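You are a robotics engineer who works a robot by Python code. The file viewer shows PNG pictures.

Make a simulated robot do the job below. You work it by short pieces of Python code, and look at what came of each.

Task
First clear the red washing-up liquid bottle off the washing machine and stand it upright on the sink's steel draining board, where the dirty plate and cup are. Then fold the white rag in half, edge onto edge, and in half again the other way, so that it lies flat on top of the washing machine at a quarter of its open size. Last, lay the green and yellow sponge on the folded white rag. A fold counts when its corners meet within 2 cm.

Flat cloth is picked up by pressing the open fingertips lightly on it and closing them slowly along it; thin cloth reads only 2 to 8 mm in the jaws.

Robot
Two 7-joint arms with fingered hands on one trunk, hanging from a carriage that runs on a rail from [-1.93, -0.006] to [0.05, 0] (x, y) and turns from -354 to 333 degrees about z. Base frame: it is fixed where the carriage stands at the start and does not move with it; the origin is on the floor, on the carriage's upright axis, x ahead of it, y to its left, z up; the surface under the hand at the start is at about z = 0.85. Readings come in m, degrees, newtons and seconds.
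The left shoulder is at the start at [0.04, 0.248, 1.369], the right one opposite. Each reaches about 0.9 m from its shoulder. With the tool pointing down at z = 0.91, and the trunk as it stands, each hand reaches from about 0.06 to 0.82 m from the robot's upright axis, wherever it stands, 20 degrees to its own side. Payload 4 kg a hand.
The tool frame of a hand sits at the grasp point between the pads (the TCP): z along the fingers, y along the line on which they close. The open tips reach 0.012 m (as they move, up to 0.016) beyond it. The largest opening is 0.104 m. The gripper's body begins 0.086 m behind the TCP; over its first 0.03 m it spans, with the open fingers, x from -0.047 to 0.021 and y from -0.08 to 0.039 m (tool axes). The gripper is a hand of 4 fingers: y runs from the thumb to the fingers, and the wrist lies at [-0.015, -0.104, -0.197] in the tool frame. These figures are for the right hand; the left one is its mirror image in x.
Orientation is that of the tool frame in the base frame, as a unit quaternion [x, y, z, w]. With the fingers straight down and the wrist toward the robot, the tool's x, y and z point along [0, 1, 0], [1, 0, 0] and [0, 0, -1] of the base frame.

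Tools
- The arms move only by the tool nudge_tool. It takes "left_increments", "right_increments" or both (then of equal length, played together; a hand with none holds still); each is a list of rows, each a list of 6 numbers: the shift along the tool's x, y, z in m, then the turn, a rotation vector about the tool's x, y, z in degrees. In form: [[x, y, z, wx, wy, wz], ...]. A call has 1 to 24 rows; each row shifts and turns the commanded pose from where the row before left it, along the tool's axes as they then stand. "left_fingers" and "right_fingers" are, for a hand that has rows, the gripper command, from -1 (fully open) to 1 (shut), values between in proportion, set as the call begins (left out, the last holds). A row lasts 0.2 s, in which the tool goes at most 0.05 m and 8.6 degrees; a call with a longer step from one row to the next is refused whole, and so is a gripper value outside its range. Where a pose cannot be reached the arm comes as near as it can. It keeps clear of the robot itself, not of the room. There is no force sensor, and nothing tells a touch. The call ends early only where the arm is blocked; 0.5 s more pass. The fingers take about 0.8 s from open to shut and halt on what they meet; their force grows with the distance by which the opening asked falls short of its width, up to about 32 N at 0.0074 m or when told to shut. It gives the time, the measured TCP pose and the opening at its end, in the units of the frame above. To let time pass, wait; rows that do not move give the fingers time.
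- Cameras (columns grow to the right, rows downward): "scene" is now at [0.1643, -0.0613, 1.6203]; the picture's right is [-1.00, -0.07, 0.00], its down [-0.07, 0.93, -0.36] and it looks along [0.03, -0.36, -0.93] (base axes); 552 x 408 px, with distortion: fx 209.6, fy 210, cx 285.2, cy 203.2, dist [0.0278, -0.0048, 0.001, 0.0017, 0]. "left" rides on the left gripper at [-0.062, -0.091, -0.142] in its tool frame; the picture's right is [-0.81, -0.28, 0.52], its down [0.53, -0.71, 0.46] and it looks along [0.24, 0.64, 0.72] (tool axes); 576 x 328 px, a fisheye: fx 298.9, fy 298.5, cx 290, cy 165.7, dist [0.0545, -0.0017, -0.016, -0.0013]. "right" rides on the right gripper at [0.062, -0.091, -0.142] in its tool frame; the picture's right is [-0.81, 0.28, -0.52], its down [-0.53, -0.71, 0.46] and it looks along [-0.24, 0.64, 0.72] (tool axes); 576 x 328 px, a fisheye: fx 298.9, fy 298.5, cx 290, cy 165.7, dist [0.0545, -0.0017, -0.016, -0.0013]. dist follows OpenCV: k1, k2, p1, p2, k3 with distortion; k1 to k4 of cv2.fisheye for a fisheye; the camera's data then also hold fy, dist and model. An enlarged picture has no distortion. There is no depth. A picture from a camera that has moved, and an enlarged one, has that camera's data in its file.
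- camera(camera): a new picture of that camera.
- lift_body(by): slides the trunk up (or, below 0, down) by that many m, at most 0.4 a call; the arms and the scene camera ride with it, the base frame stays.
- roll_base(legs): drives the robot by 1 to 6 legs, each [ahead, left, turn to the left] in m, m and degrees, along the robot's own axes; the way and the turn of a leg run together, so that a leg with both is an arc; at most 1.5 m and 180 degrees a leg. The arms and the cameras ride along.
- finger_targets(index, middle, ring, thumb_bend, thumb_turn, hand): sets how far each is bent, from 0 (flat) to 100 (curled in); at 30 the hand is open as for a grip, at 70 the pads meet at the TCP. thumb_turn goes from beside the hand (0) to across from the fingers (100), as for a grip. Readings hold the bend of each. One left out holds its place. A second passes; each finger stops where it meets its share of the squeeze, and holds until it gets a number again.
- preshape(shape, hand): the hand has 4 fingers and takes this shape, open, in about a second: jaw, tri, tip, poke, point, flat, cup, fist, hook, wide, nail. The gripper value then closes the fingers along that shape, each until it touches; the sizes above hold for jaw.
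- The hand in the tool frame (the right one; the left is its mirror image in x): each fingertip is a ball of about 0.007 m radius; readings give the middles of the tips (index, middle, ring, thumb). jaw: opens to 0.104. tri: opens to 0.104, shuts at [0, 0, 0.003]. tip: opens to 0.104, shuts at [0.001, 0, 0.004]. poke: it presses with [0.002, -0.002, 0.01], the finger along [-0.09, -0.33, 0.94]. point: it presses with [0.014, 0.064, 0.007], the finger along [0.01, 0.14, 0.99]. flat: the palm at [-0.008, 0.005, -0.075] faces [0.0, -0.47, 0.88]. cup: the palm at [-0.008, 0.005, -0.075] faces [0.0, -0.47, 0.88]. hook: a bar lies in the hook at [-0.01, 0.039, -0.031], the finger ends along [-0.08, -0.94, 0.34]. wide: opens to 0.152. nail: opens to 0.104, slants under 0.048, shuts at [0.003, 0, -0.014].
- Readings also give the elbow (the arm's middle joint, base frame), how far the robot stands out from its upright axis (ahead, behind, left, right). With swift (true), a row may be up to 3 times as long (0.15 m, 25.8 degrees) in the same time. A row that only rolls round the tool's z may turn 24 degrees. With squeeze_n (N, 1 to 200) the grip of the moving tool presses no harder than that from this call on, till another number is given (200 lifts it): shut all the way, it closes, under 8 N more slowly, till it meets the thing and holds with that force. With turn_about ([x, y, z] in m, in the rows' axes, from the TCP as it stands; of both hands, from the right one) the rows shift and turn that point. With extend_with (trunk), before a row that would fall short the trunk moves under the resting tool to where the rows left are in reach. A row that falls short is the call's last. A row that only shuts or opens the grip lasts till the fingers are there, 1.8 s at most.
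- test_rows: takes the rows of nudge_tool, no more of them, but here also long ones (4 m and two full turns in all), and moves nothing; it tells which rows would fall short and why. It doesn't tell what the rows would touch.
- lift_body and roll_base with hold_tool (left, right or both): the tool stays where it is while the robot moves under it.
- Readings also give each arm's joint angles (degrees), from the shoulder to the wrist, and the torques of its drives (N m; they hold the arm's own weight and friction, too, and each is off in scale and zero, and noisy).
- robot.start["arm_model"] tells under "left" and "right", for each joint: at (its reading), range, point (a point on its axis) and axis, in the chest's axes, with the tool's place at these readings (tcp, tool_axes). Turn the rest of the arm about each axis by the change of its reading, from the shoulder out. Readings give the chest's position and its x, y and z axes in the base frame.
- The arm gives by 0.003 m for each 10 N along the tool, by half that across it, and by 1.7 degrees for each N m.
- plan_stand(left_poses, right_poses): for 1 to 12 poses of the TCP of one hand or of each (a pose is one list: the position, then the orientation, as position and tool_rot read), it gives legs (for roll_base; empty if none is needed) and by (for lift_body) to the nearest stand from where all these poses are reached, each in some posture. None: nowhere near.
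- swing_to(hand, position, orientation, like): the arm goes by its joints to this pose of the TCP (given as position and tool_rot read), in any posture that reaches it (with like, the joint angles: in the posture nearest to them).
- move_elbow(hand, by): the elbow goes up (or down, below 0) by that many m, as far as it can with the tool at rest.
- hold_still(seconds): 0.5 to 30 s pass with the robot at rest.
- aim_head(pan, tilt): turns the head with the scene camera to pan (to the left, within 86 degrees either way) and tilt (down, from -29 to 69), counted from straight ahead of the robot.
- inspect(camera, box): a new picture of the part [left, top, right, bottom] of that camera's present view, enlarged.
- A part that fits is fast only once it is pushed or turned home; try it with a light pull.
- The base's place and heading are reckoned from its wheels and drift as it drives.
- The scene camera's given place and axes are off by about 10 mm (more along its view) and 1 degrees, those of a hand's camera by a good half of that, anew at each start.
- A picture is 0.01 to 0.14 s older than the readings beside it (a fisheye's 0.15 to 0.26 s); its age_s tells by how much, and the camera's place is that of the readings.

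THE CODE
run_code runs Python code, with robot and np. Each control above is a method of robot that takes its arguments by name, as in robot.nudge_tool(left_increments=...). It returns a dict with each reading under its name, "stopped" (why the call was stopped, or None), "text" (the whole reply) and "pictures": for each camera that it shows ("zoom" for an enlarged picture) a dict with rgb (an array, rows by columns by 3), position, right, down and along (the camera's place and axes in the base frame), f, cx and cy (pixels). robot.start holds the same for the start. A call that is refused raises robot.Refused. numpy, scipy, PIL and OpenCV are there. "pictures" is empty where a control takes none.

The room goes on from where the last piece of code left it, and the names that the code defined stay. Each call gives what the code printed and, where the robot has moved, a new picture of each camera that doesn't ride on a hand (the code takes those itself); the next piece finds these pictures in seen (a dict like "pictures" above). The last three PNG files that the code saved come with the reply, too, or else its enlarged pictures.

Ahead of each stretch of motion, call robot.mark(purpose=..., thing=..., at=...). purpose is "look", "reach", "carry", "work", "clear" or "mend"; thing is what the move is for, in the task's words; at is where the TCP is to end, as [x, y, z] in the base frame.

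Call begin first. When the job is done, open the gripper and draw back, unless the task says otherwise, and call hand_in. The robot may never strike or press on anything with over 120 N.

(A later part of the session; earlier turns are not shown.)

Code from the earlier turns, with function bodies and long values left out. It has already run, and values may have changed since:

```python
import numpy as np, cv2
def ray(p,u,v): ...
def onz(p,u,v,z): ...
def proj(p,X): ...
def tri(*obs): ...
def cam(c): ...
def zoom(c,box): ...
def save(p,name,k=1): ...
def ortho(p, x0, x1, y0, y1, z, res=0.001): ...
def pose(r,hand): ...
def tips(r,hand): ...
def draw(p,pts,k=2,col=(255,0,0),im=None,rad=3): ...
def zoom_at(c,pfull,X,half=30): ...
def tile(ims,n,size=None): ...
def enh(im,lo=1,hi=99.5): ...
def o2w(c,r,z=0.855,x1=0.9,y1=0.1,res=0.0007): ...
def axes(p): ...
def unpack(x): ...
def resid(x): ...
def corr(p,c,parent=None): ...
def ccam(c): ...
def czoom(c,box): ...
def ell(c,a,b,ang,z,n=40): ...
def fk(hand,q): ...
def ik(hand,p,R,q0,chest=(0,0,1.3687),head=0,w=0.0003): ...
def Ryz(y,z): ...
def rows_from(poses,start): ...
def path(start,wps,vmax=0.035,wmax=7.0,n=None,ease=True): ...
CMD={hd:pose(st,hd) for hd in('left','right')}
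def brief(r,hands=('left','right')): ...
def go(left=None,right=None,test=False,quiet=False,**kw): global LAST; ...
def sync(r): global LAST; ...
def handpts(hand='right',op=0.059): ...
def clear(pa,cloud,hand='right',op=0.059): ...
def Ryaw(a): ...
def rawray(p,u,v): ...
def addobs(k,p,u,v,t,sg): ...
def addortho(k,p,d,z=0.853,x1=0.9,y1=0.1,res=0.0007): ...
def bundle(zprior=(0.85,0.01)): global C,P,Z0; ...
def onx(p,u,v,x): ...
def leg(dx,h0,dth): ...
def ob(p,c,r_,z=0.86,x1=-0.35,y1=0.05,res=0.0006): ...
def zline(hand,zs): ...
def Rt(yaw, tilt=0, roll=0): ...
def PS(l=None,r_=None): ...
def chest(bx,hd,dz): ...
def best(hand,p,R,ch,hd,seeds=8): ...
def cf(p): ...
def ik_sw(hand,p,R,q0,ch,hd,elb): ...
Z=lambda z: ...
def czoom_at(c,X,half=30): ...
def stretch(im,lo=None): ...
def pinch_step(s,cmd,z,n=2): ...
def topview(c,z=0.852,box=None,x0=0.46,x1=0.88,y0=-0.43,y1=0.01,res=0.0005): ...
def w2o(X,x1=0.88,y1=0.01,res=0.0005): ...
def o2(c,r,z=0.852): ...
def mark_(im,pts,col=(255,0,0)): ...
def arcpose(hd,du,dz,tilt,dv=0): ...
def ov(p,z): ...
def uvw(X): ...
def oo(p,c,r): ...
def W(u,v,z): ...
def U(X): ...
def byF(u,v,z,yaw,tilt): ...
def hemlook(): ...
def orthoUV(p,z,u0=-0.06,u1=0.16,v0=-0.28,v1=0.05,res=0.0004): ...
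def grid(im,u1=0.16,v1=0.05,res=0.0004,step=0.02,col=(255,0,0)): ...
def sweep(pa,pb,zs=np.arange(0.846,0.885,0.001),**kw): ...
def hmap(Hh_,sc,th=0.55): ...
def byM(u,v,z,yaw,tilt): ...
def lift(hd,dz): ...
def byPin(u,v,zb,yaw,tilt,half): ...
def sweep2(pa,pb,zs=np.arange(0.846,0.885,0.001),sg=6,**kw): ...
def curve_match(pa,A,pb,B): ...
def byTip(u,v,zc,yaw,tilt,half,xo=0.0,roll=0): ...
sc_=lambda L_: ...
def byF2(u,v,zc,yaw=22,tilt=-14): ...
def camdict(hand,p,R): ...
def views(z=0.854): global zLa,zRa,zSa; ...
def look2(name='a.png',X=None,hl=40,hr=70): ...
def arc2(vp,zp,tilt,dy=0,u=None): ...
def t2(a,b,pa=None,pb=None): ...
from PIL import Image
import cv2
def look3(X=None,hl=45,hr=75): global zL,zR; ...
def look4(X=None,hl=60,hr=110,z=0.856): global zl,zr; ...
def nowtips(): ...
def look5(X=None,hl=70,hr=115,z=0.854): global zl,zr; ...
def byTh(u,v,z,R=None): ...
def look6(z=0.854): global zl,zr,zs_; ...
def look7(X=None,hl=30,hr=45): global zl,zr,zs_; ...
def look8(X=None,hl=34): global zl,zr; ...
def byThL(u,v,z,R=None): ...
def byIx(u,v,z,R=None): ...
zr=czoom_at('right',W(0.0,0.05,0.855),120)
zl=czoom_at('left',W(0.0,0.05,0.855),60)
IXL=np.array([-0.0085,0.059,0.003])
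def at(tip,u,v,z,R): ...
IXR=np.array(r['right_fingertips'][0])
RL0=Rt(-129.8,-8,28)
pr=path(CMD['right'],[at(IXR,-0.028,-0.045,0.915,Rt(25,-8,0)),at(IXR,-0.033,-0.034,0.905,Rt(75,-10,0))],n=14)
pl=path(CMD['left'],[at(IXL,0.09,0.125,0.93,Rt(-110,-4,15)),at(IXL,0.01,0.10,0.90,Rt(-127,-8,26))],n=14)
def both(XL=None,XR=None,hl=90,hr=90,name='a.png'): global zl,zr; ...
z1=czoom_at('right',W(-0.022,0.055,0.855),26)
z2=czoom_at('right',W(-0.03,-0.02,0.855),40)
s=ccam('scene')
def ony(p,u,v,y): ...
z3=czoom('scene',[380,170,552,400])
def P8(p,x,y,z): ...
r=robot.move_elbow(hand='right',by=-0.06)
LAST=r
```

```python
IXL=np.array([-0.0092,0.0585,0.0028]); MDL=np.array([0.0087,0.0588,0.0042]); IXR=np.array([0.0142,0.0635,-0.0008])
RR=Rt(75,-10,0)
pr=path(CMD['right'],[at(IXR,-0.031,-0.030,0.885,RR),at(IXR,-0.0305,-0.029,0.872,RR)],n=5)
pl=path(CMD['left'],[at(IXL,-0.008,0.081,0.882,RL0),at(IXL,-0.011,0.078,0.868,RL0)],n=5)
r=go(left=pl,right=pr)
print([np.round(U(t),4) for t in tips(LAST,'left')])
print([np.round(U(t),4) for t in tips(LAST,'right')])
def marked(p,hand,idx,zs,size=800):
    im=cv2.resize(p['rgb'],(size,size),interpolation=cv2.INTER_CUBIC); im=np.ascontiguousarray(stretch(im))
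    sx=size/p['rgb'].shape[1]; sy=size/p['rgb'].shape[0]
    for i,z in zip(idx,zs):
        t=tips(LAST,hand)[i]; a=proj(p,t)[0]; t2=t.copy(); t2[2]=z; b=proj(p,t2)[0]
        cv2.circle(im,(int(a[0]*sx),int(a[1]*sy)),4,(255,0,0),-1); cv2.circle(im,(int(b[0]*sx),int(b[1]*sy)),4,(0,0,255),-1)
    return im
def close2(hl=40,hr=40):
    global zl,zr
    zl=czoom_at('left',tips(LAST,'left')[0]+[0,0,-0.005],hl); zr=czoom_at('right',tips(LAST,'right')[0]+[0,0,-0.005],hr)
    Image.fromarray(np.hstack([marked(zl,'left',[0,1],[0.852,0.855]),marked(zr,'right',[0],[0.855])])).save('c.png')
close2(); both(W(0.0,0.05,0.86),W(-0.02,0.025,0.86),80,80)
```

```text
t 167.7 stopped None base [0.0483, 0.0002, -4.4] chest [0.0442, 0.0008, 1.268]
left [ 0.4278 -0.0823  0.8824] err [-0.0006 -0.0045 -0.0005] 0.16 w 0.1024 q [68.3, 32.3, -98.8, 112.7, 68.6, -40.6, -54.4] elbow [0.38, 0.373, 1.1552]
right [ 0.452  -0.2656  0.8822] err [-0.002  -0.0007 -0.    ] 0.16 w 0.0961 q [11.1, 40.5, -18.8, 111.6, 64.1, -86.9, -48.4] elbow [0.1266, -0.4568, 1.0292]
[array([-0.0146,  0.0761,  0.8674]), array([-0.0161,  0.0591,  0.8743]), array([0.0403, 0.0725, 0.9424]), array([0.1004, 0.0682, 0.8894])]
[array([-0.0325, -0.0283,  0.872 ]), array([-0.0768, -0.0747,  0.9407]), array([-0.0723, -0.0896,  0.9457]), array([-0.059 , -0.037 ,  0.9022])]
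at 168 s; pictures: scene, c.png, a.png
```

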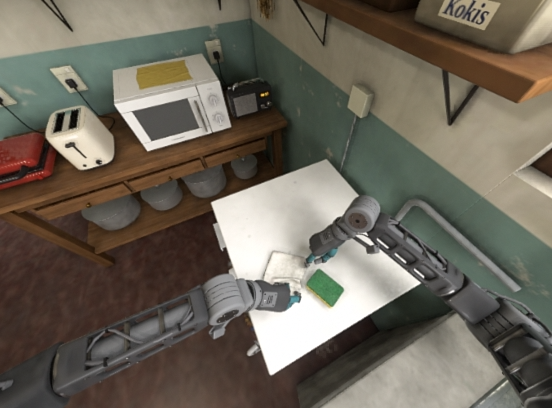

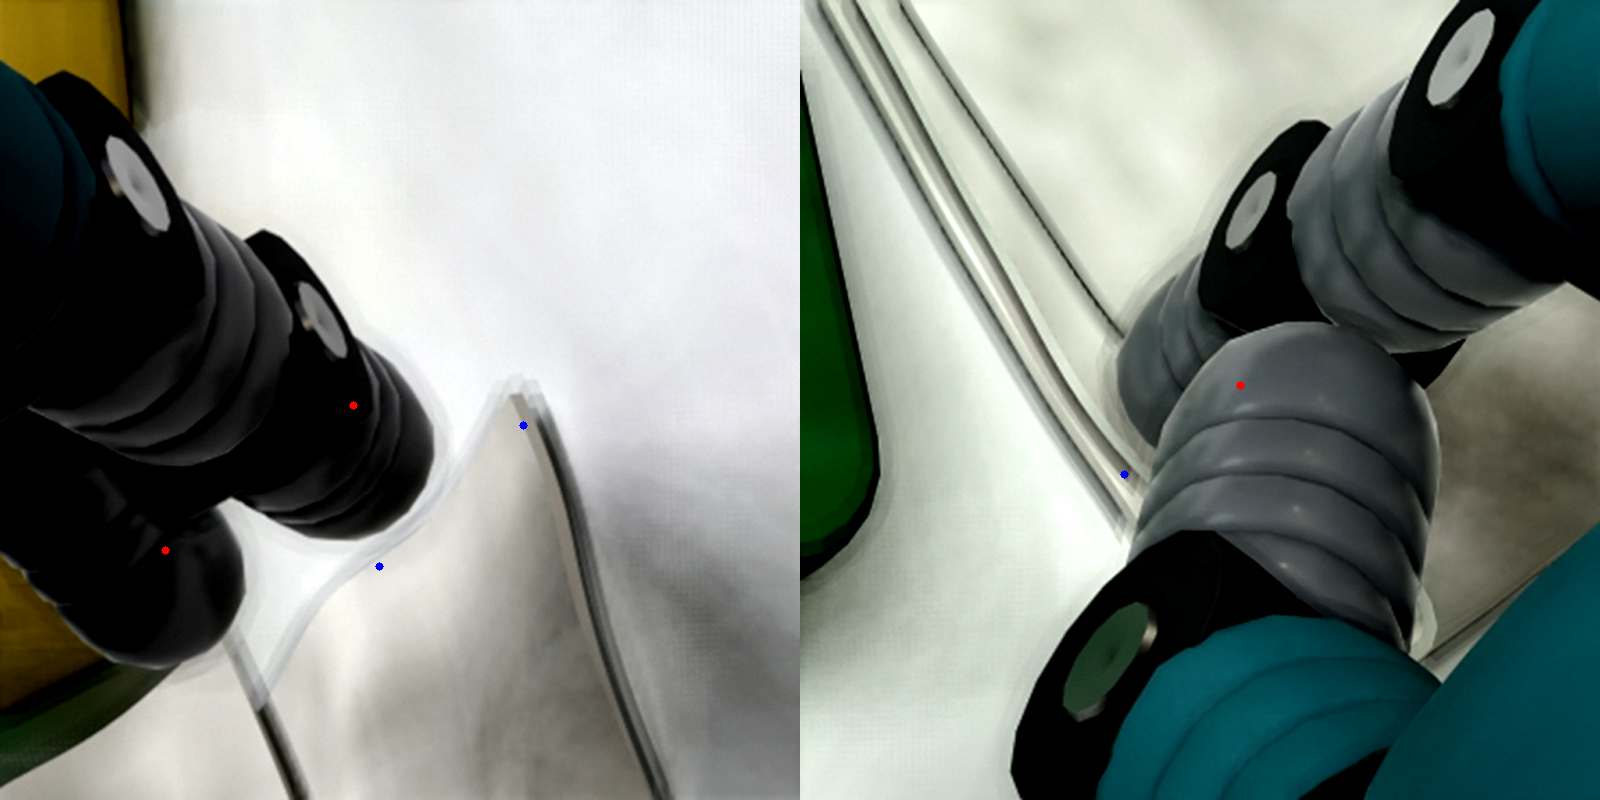

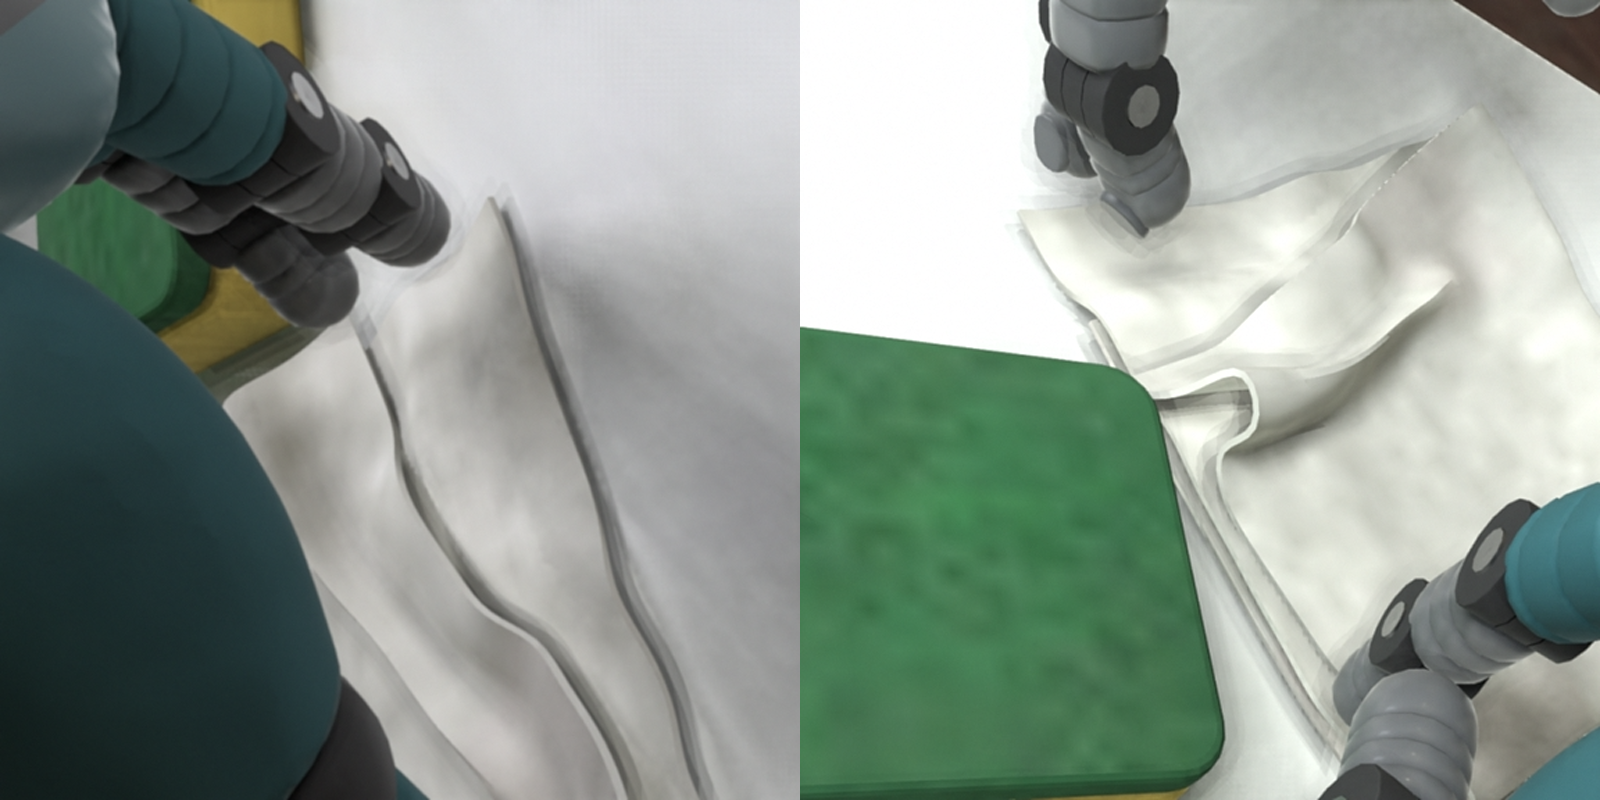

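```python
pr=path(CMD['right'],[at(IXR,-0.0275,-0.0295,0.866,RR),at(IXR,-0.0275,-0.0295,0.8598,RR)],n=4)
pl=path(CMD['left'],[at(IXL,-0.009,0.0765,0.863,RL0),at(IXL,-0.009,0.0765,0.8585,RL0)],n=4)
r=go(left=pl,right=pr)
def rep():
    print('L',[np.round(U(t),4) for t in tips(LAST,'left')[[0,1,3]]],LAST['left_bend'])
    print('R',[np.round(U(t),4) for t in tips(LAST,'right')[[0,3]]],LAST['right_bend'])
rep()
def side():
    global z1,z2
    z1=czoom_at('right',W(-0.015,0.055,0.862),34); z2=czoom_at('right',tips(LAST,'right')[0]+[0,0,0.0],45)
    Image.fromarray(np.hstack([cv2.resize(stretch(p['rgb']),(800,800),interpolation=cv2.INTER_CUBIC) for p in (z1,z2)])).save('c.png')
side(); both(W(0.0,0.05,0.86),W(-0.02,0.025,0.86),80,80)
```

```text
t 169.0 stopped None base [0.0483, 0.0002, -4.5] chest [0.0443, 0.0008, 1.2681]
left [ 0.4324 -0.0798  0.8743] err [ 0.0015 -0.0026  0.0009] 0.16 w 0.1024 q [67.6, 32.2, -99.2, 111.4, 68.8, -39.8, -55.7] elbow [0.3795, 0.369, 1.1522]
right [ 0.4547 -0.2622  0.8693] err [-0.0016  0.0007 -0.0007] 0.26 w 0.0 q [11.1, 39.8, -19.8, 110.1, 63.1, -85.7, -49.3] elbow [0.1283, -0.4529, 1.0241]
L [array([-0.0098,  0.0742,  0.8593]), array([-0.0113,  0.0572,  0.8662]), array([0.1053, 0.0662, 0.8813])] [30.0, 30.0, 95.0, 30.0, 97.0]
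R [array([-0.0281, -0.0283,  0.8591]), array([-0.0546, -0.0369,  0.8893])] [29.0, 100.0, 100.0, 98.0, 88.0]
at 169 s; pictures: scene, c.png, a.png
```

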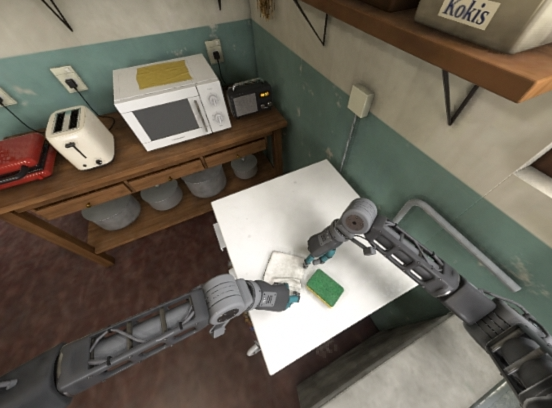

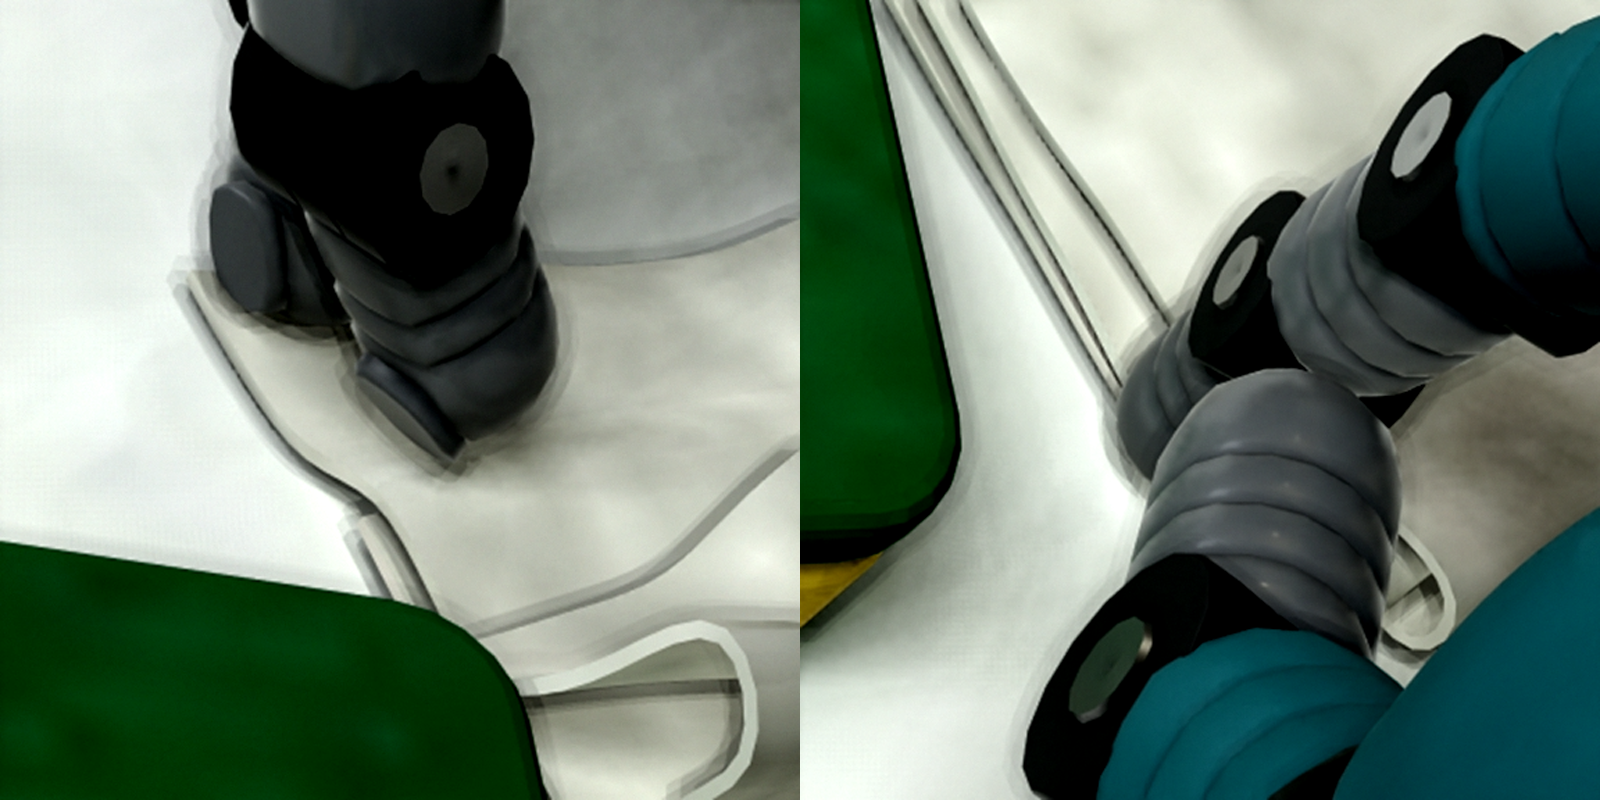

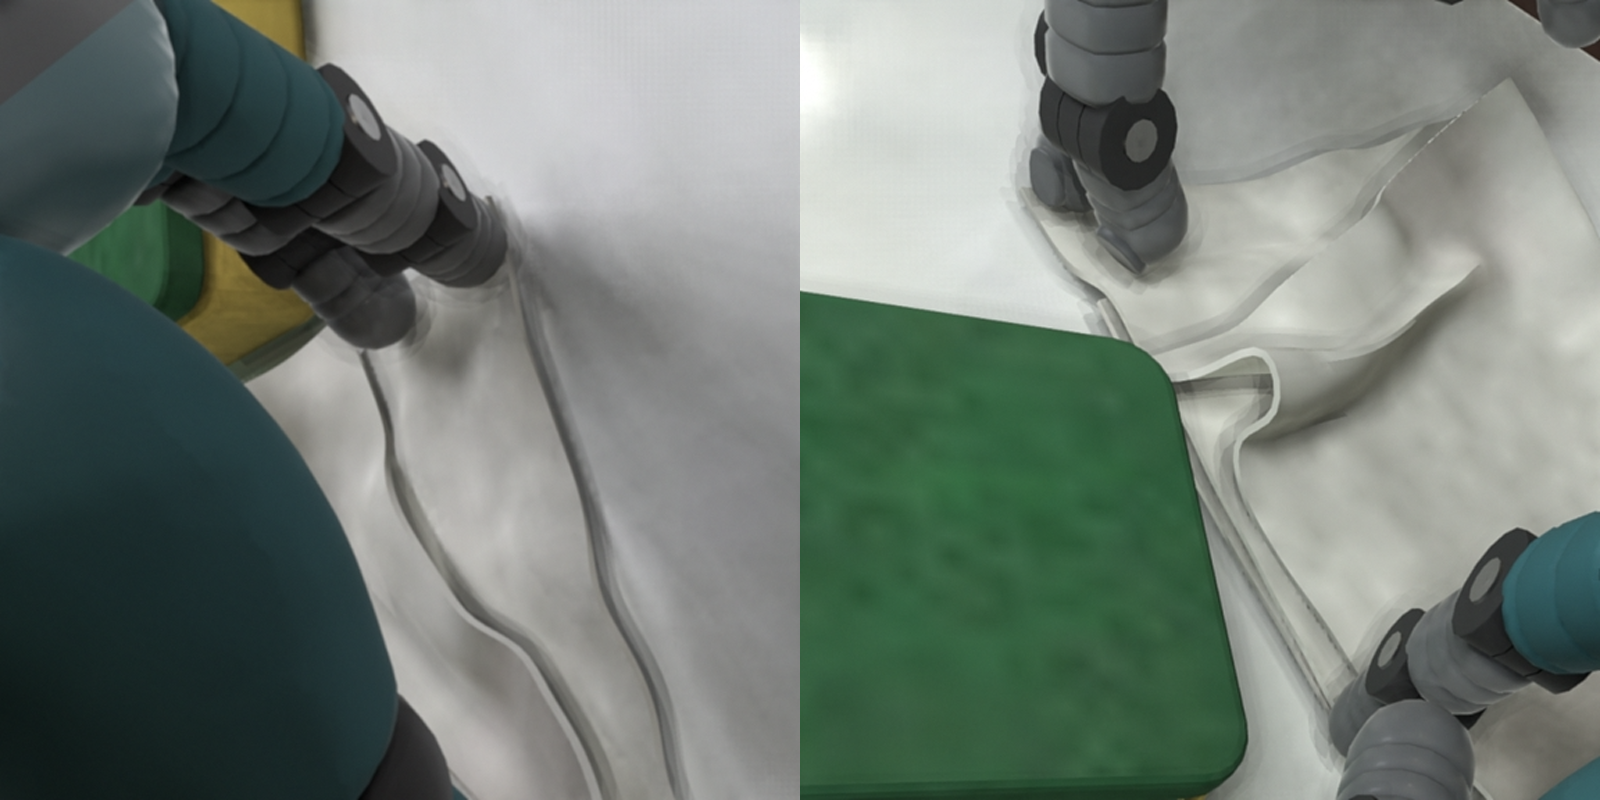

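```python
pl=[at(IXL,-0.009,0.0765,0.8575,RL0)]+[at(IXL,-0.009-0.0015*t,0.0765-0.0145*t,0.8575,RL0) for t in (0.15,0.4,0.65,0.88,1)]
r=go(left=pl)
rep(); side(); both(W(0.0,0.05,0.86),W(-0.02,0.025,0.86),80,80)
```

```text
t 170.5 stopped None base [0.0483, 0.0003, -4.4] chest [0.0444, 0.0008, 1.268]
left [ 0.4403 -0.0898  0.8727] err [-0.0008 -0.0021  0.0003] 0.15 w 0.1024 q [67.7, 30.2, -98.8, 108.5, 70.7, -39.7, -57.2] elbow [0.385, 0.3616, 1.1486]
L [array([-0.0135,  0.0601,  0.858 ]), array([-0.0139,  0.0446,  0.8648]), array([0.1027, 0.0539, 0.8795])] [30.0, 30.0, 95.0, 30.0, 97.0]
R [array([-0.0281, -0.0281,  0.8592]), array([-0.0546, -0.0368,  0.8894])] [29.0, 100.0, 100.0, 98.0, 88.0]
at 171 s; pictures: scene, c.png, a.png
```

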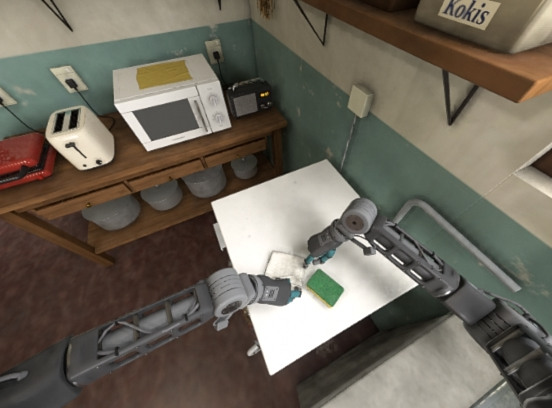

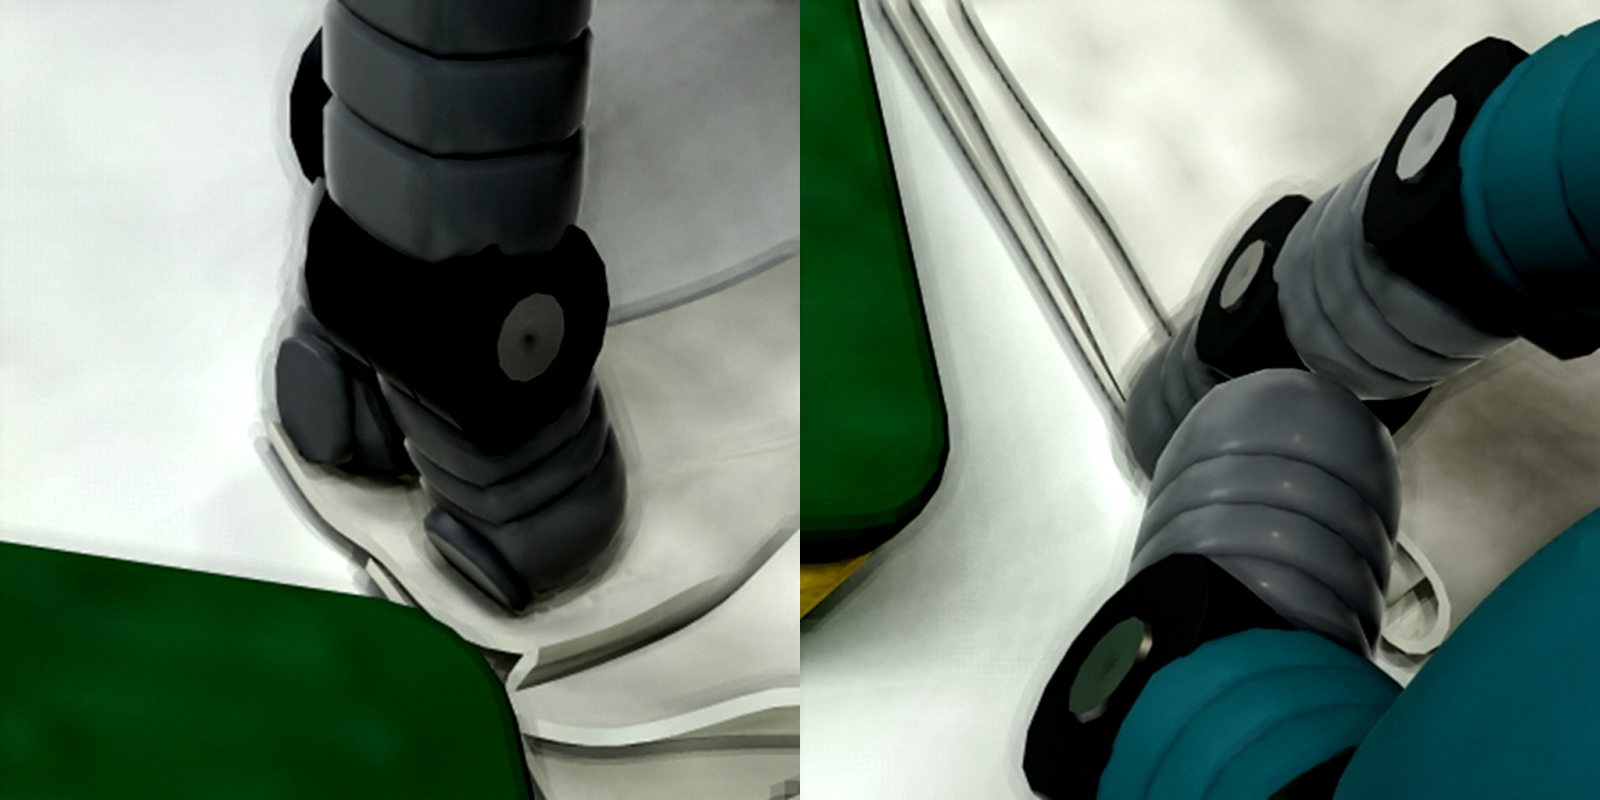

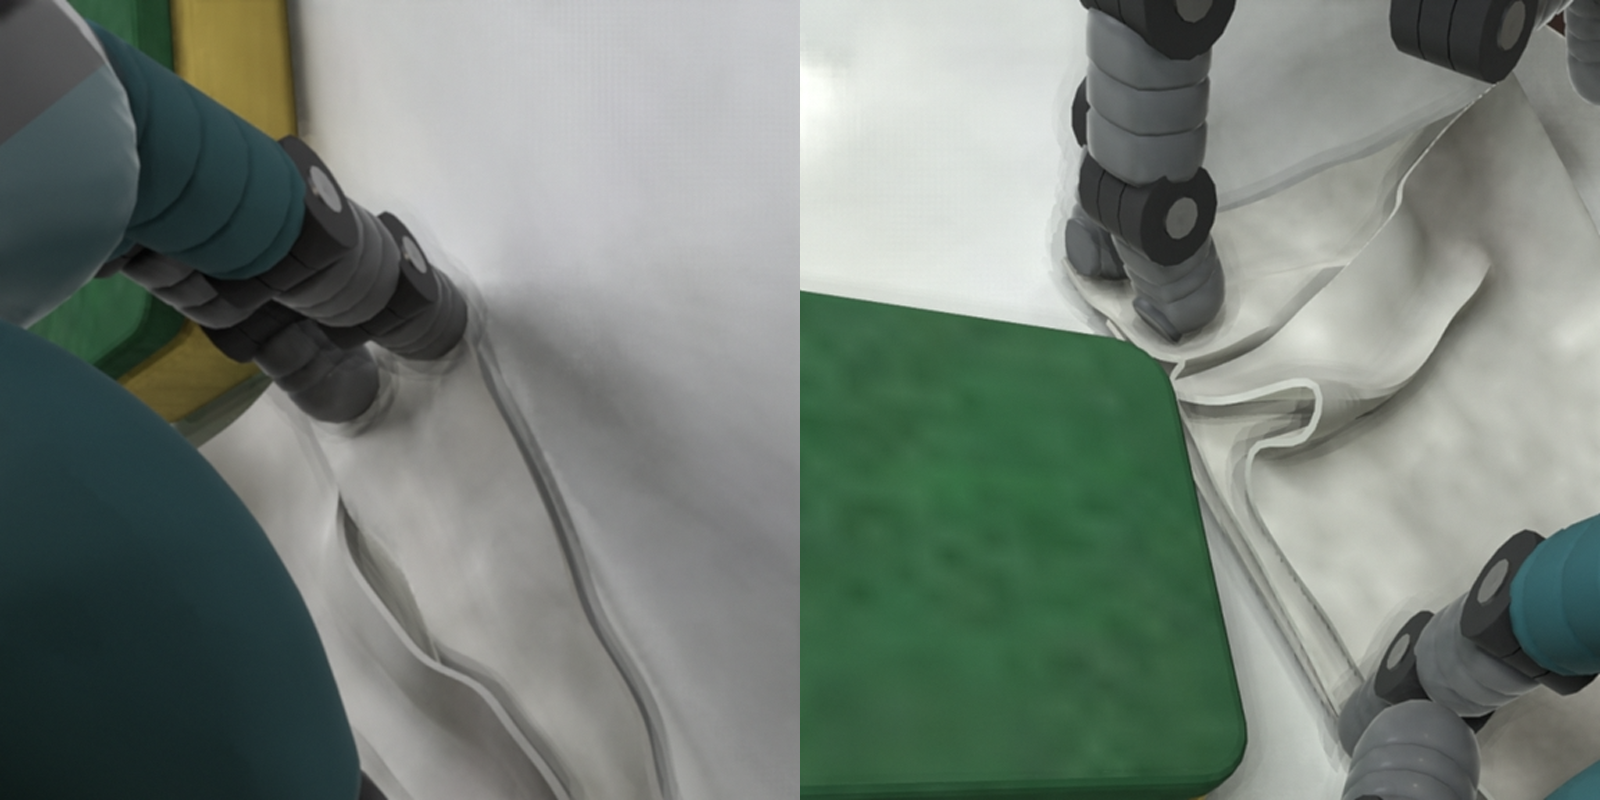

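```python
def RLr(ro): return Rt(-129.8,-8,ro)
pl=[at(IXL,-0.0095+0.000*t,0.062-0.002*t,0.8575,RLr(28-22*t)) for t in (0.2,0.45,0.7,0.9,1.0)]
r=go(left=pl)
rep(); side(); both(W(0.0,0.04,0.86),W(-0.02,0.015,0.86),80,80)
```

```text
t 171.9 stopped None base [0.0483, 0.0002, -4.4] chest [0.0444, 0.0008, 1.2681]
left [ 0.4451 -0.0915  0.8707] err [ 0.     -0.0023  0.0013] 0.57 w 0.104 q [70.2, 20.3, -95.8, 93.2, 92.7, -56.8, -60.6] elbow [0.4029, 0.3052, 1.156]
L [array([-0.0121,  0.0574,  0.8589]), array([-0.0117,  0.0404,  0.8596]), array([0.1045, 0.0496, 0.877 ])] [30.0, 30.0, 95.0, 30.0, 97.0]
R [array([-0.0281, -0.0281,  0.8592]), array([-0.0546, -0.0368,  0.8894])] [29.0, 100.0, 100.0, 98.0, 88.0]
at 172 s; pictures: scene, c.png, a.png
```

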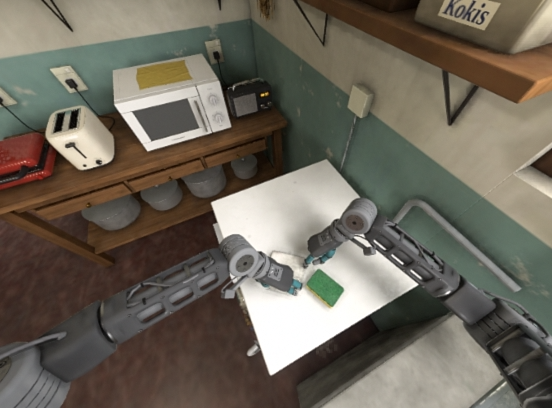

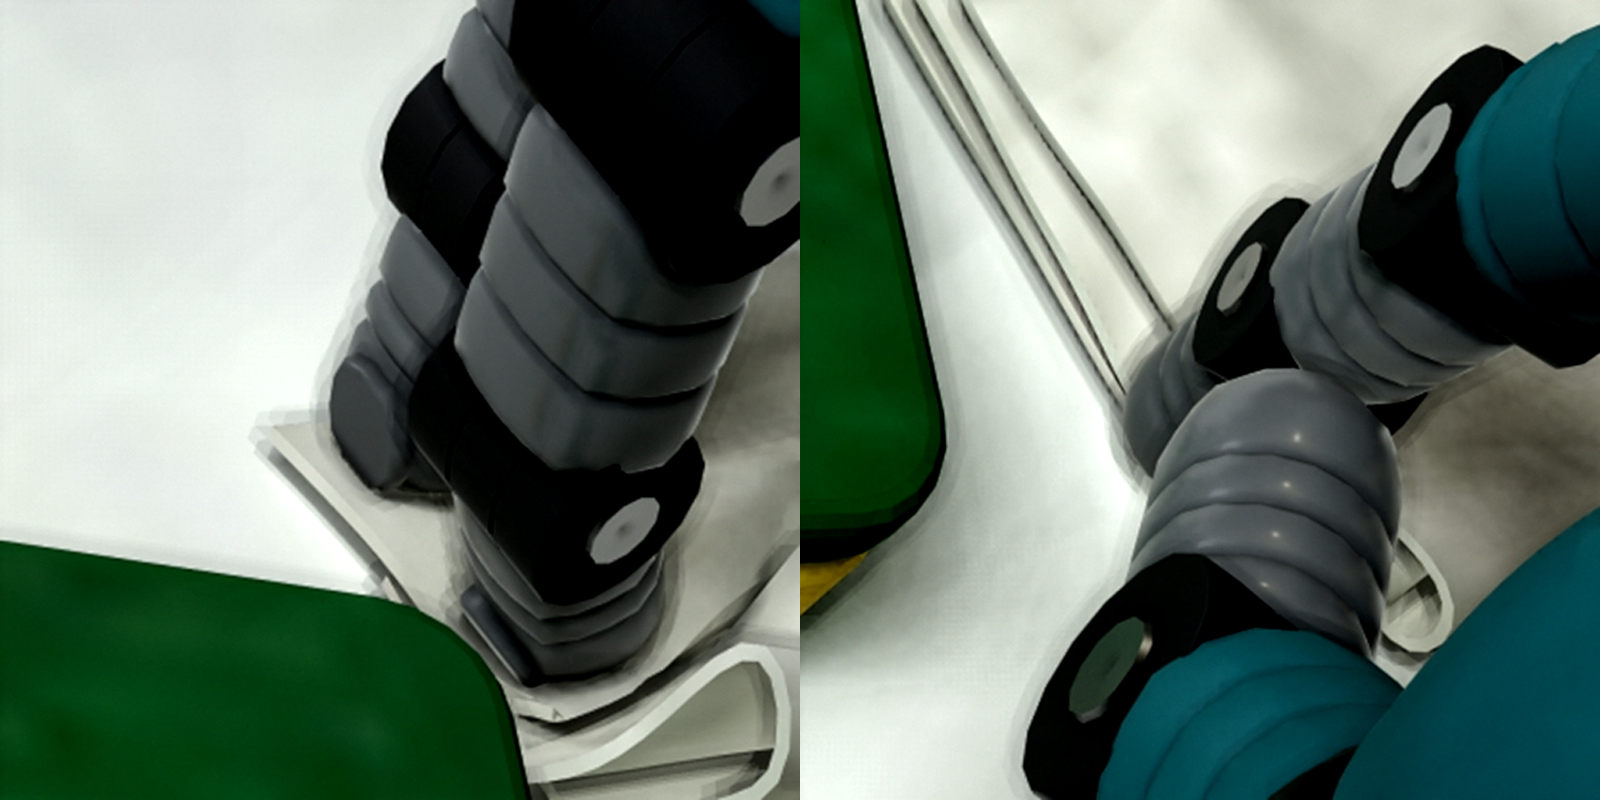

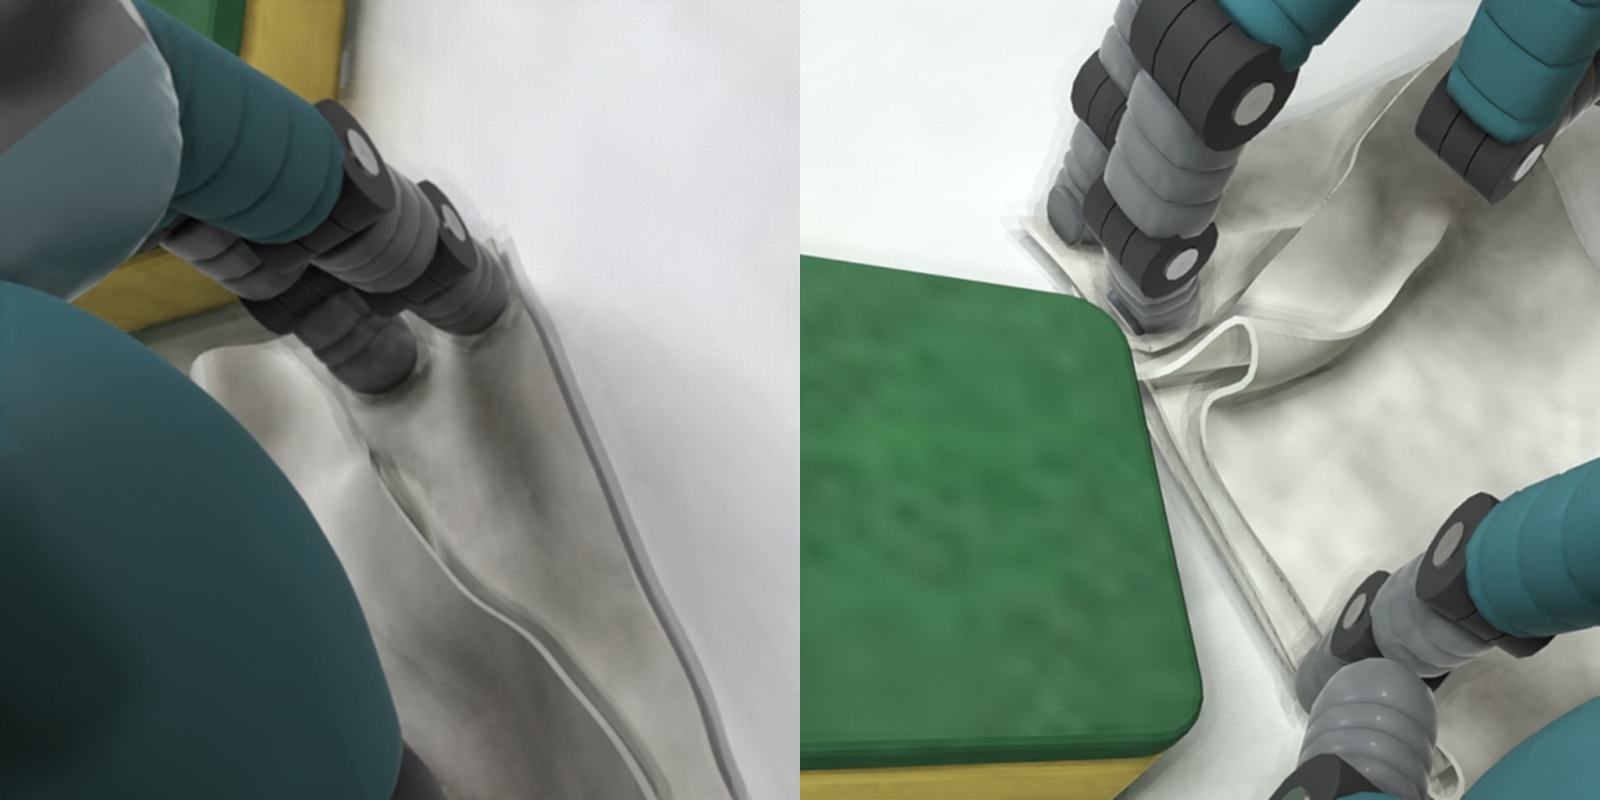

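```python
z1=czoom_at('right',W(-0.022,0.025,0.862),24); z2=czoom_at('left',W(-0.01,0.035,0.862),36)
Image.fromarray(np.hstack([cv2.resize(p['rgb'],(800,800),interpolation=cv2.INTER_CUBIC) for p in (z1,z2)])).save('c.png')
z3=czoom_at('scene',W(0.0,0.0,0.86),36); Image.fromarray(cv2.resize(z3['rgb'],(800,800),interpolation=cv2.INTER_CUBIC)).save('d.png')
```

```text
at 172 s; pictures: c.png, d.png
```

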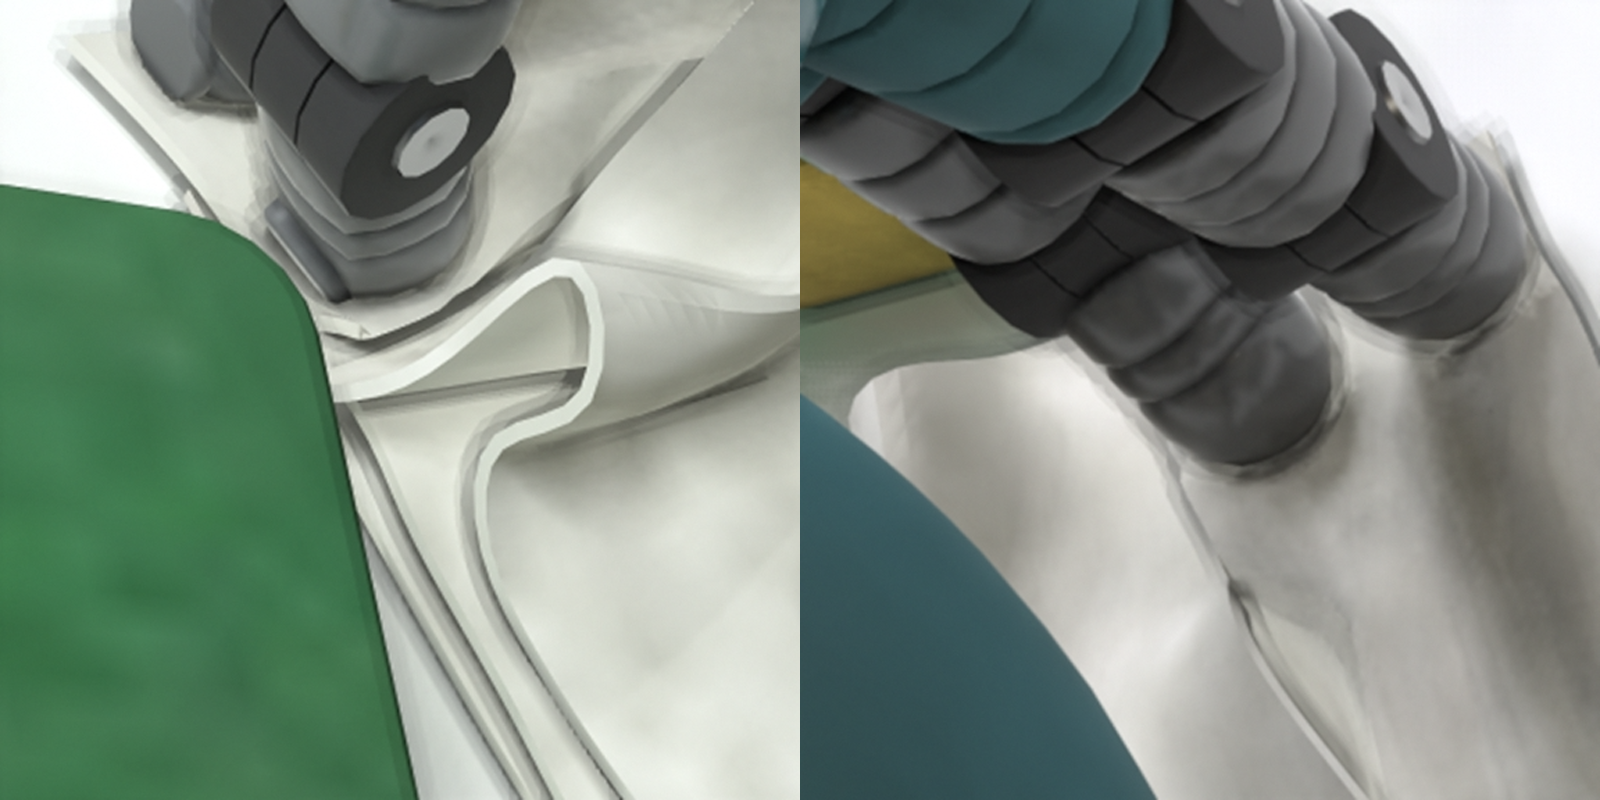

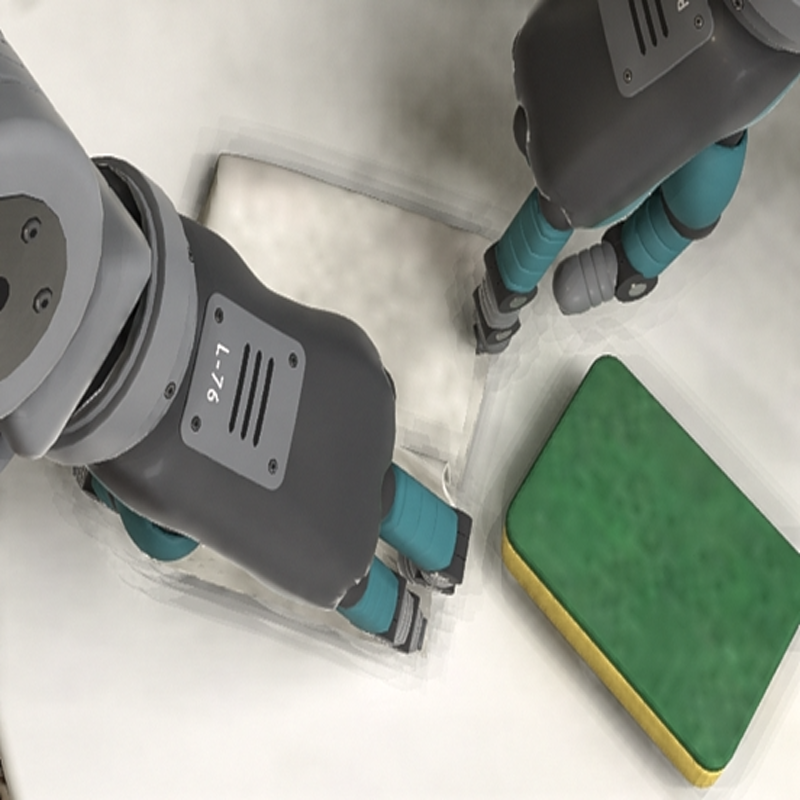

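```python
pl=[at(IXL,-0.0095,0.060,0.8565,RLr(6))]*7
pr=[at(IXR,-0.0275,-0.0295,0.8592,RR)]+[at(IXR,-0.0275-0.002*t,-0.0295-0.016*t,0.8592,RR) for t in (0.12,0.32,0.54,0.74,0.9,1)]
r=go(left=pl,right=pr)
rep(); print(r['right_elbow']); side(); both(W(0.0,0.04,0.86),W(-0.02,0.005,0.86),80,80)
```

```text
t 173.8 stopped None base [0.0483, 0.0002, -4.4] chest [0.0445, 0.0008, 1.2681]
left [ 0.4456 -0.0911  0.8715] err [ 0.0005 -0.0019  0.0031] 0.7 w 0.1037 q [70.0, 20.3, -95.7, 93.1, 92.7, -56.6, -60.8] elbow [0.401, 0.3057, 1.1583]
right [ 0.4667 -0.2735  0.8691] err [-0.0006  0.0012 -0.0003] 0.17 w 0.0958 q [12.6, 39.9, -19.5, 107.4, 64.3, -85.9, -51.3] elbow [0.1302, -0.4562, 1.0274]
L [array([-0.0115,  0.0571,  0.8598]), array([-0.0111,  0.0402,  0.8605]), array([0.1051, 0.0496, 0.8777])] [30.0, 30.0, 95.0, 30.0, 97.0]
R [array([-0.0305, -0.0458,  0.859 ]), array([-0.0558, -0.0533,  0.8892])] [29.0, 100.0, 100.0, 98.0, 88.0]
[0.1302, -0.4562, 1.0274]
at 174 s; pictures: scene, c.png, a.png
```

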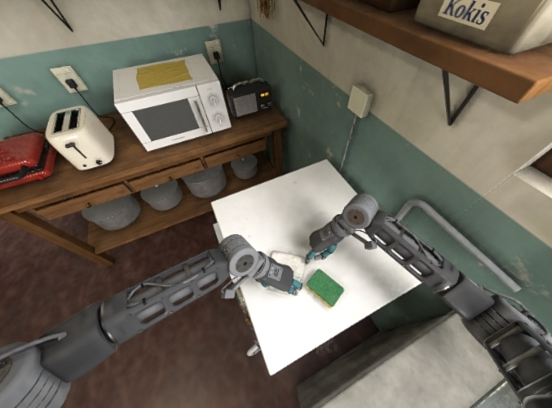

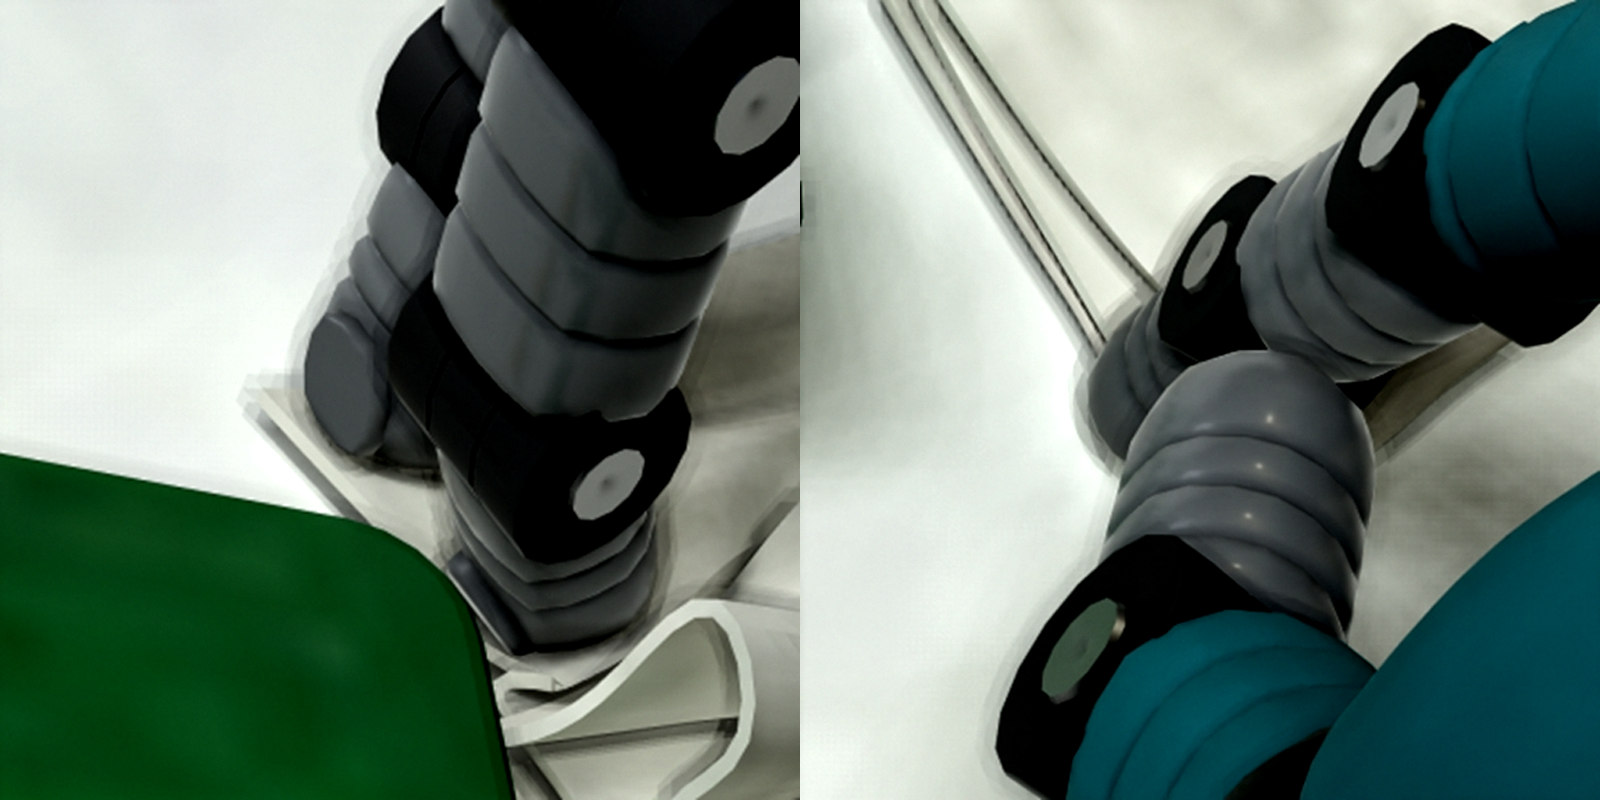

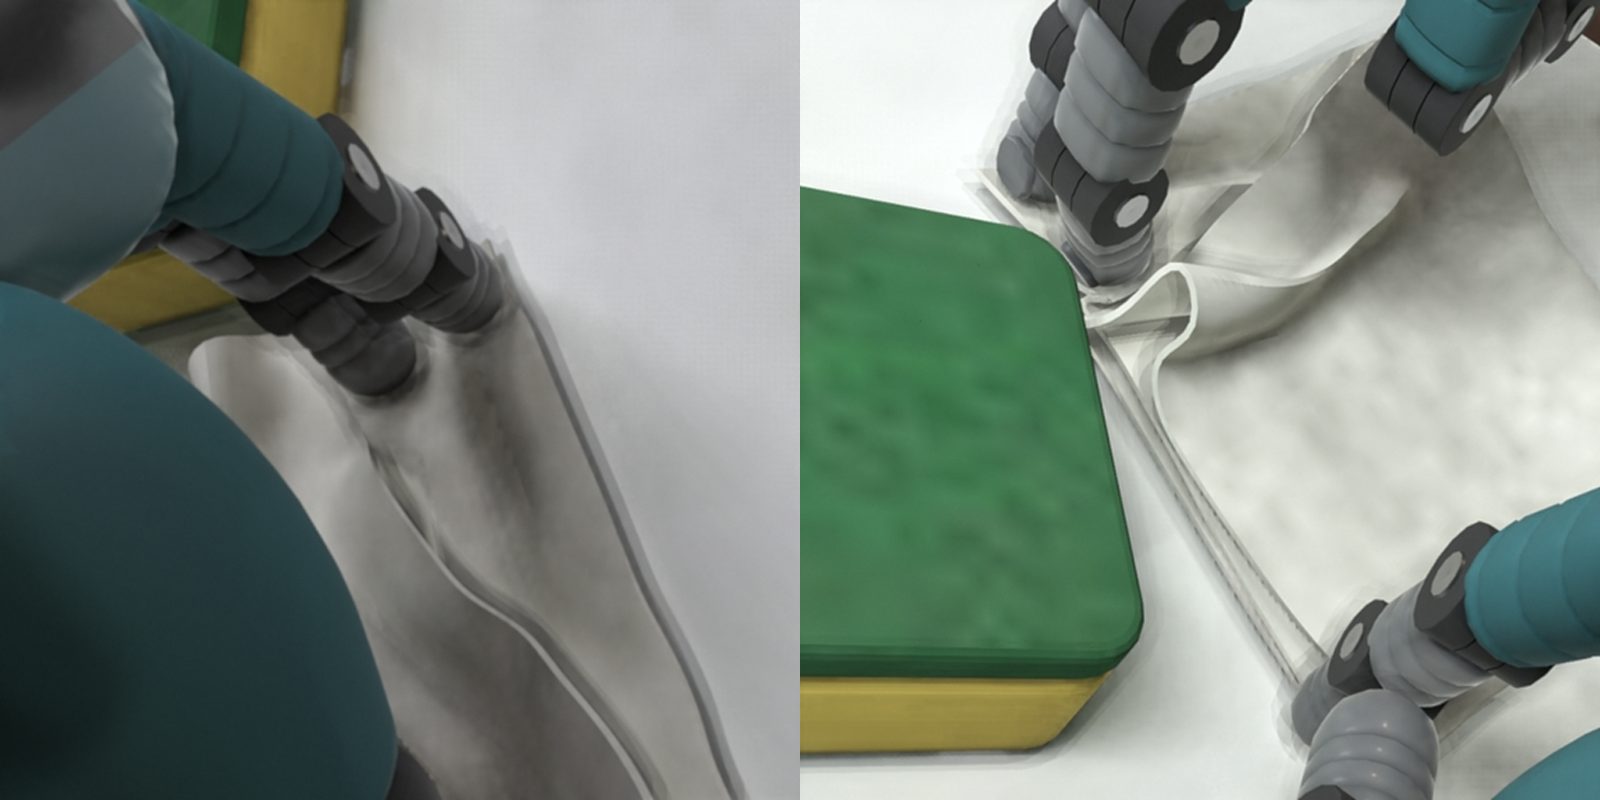

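```python
z1=czoom_at('right',W(-0.022,0.028,0.860),18); z2=czoom_at('right',W(-0.02,-0.05,0.858),60)
Image.fromarray(np.hstack([cv2.resize(p['rgb'],(800,800),interpolation=cv2.INTER_CUBIC) for p in (z1,z2)])).save('c.png')
z4=czoom_at('scene',W(0.0,0.0,0.86),36); Image.fromarray(np.hstack([cv2.resize(p['rgb'],(800,800),interpolation=cv2.INTER_CUBIC) for p in (z3,z4)])).save('d.png')
print(LAST['left_joint torques'],LAST['right_joint torques'])
```

```text
[13.8, -0.45, 5.48, 1.52, -0.01, -0.19, -0.06] [9.36, 7.05, 6.4, 4.88, 0.04, 0.29, -0.11]
at 174 s; pictures: c.png, d.png
```

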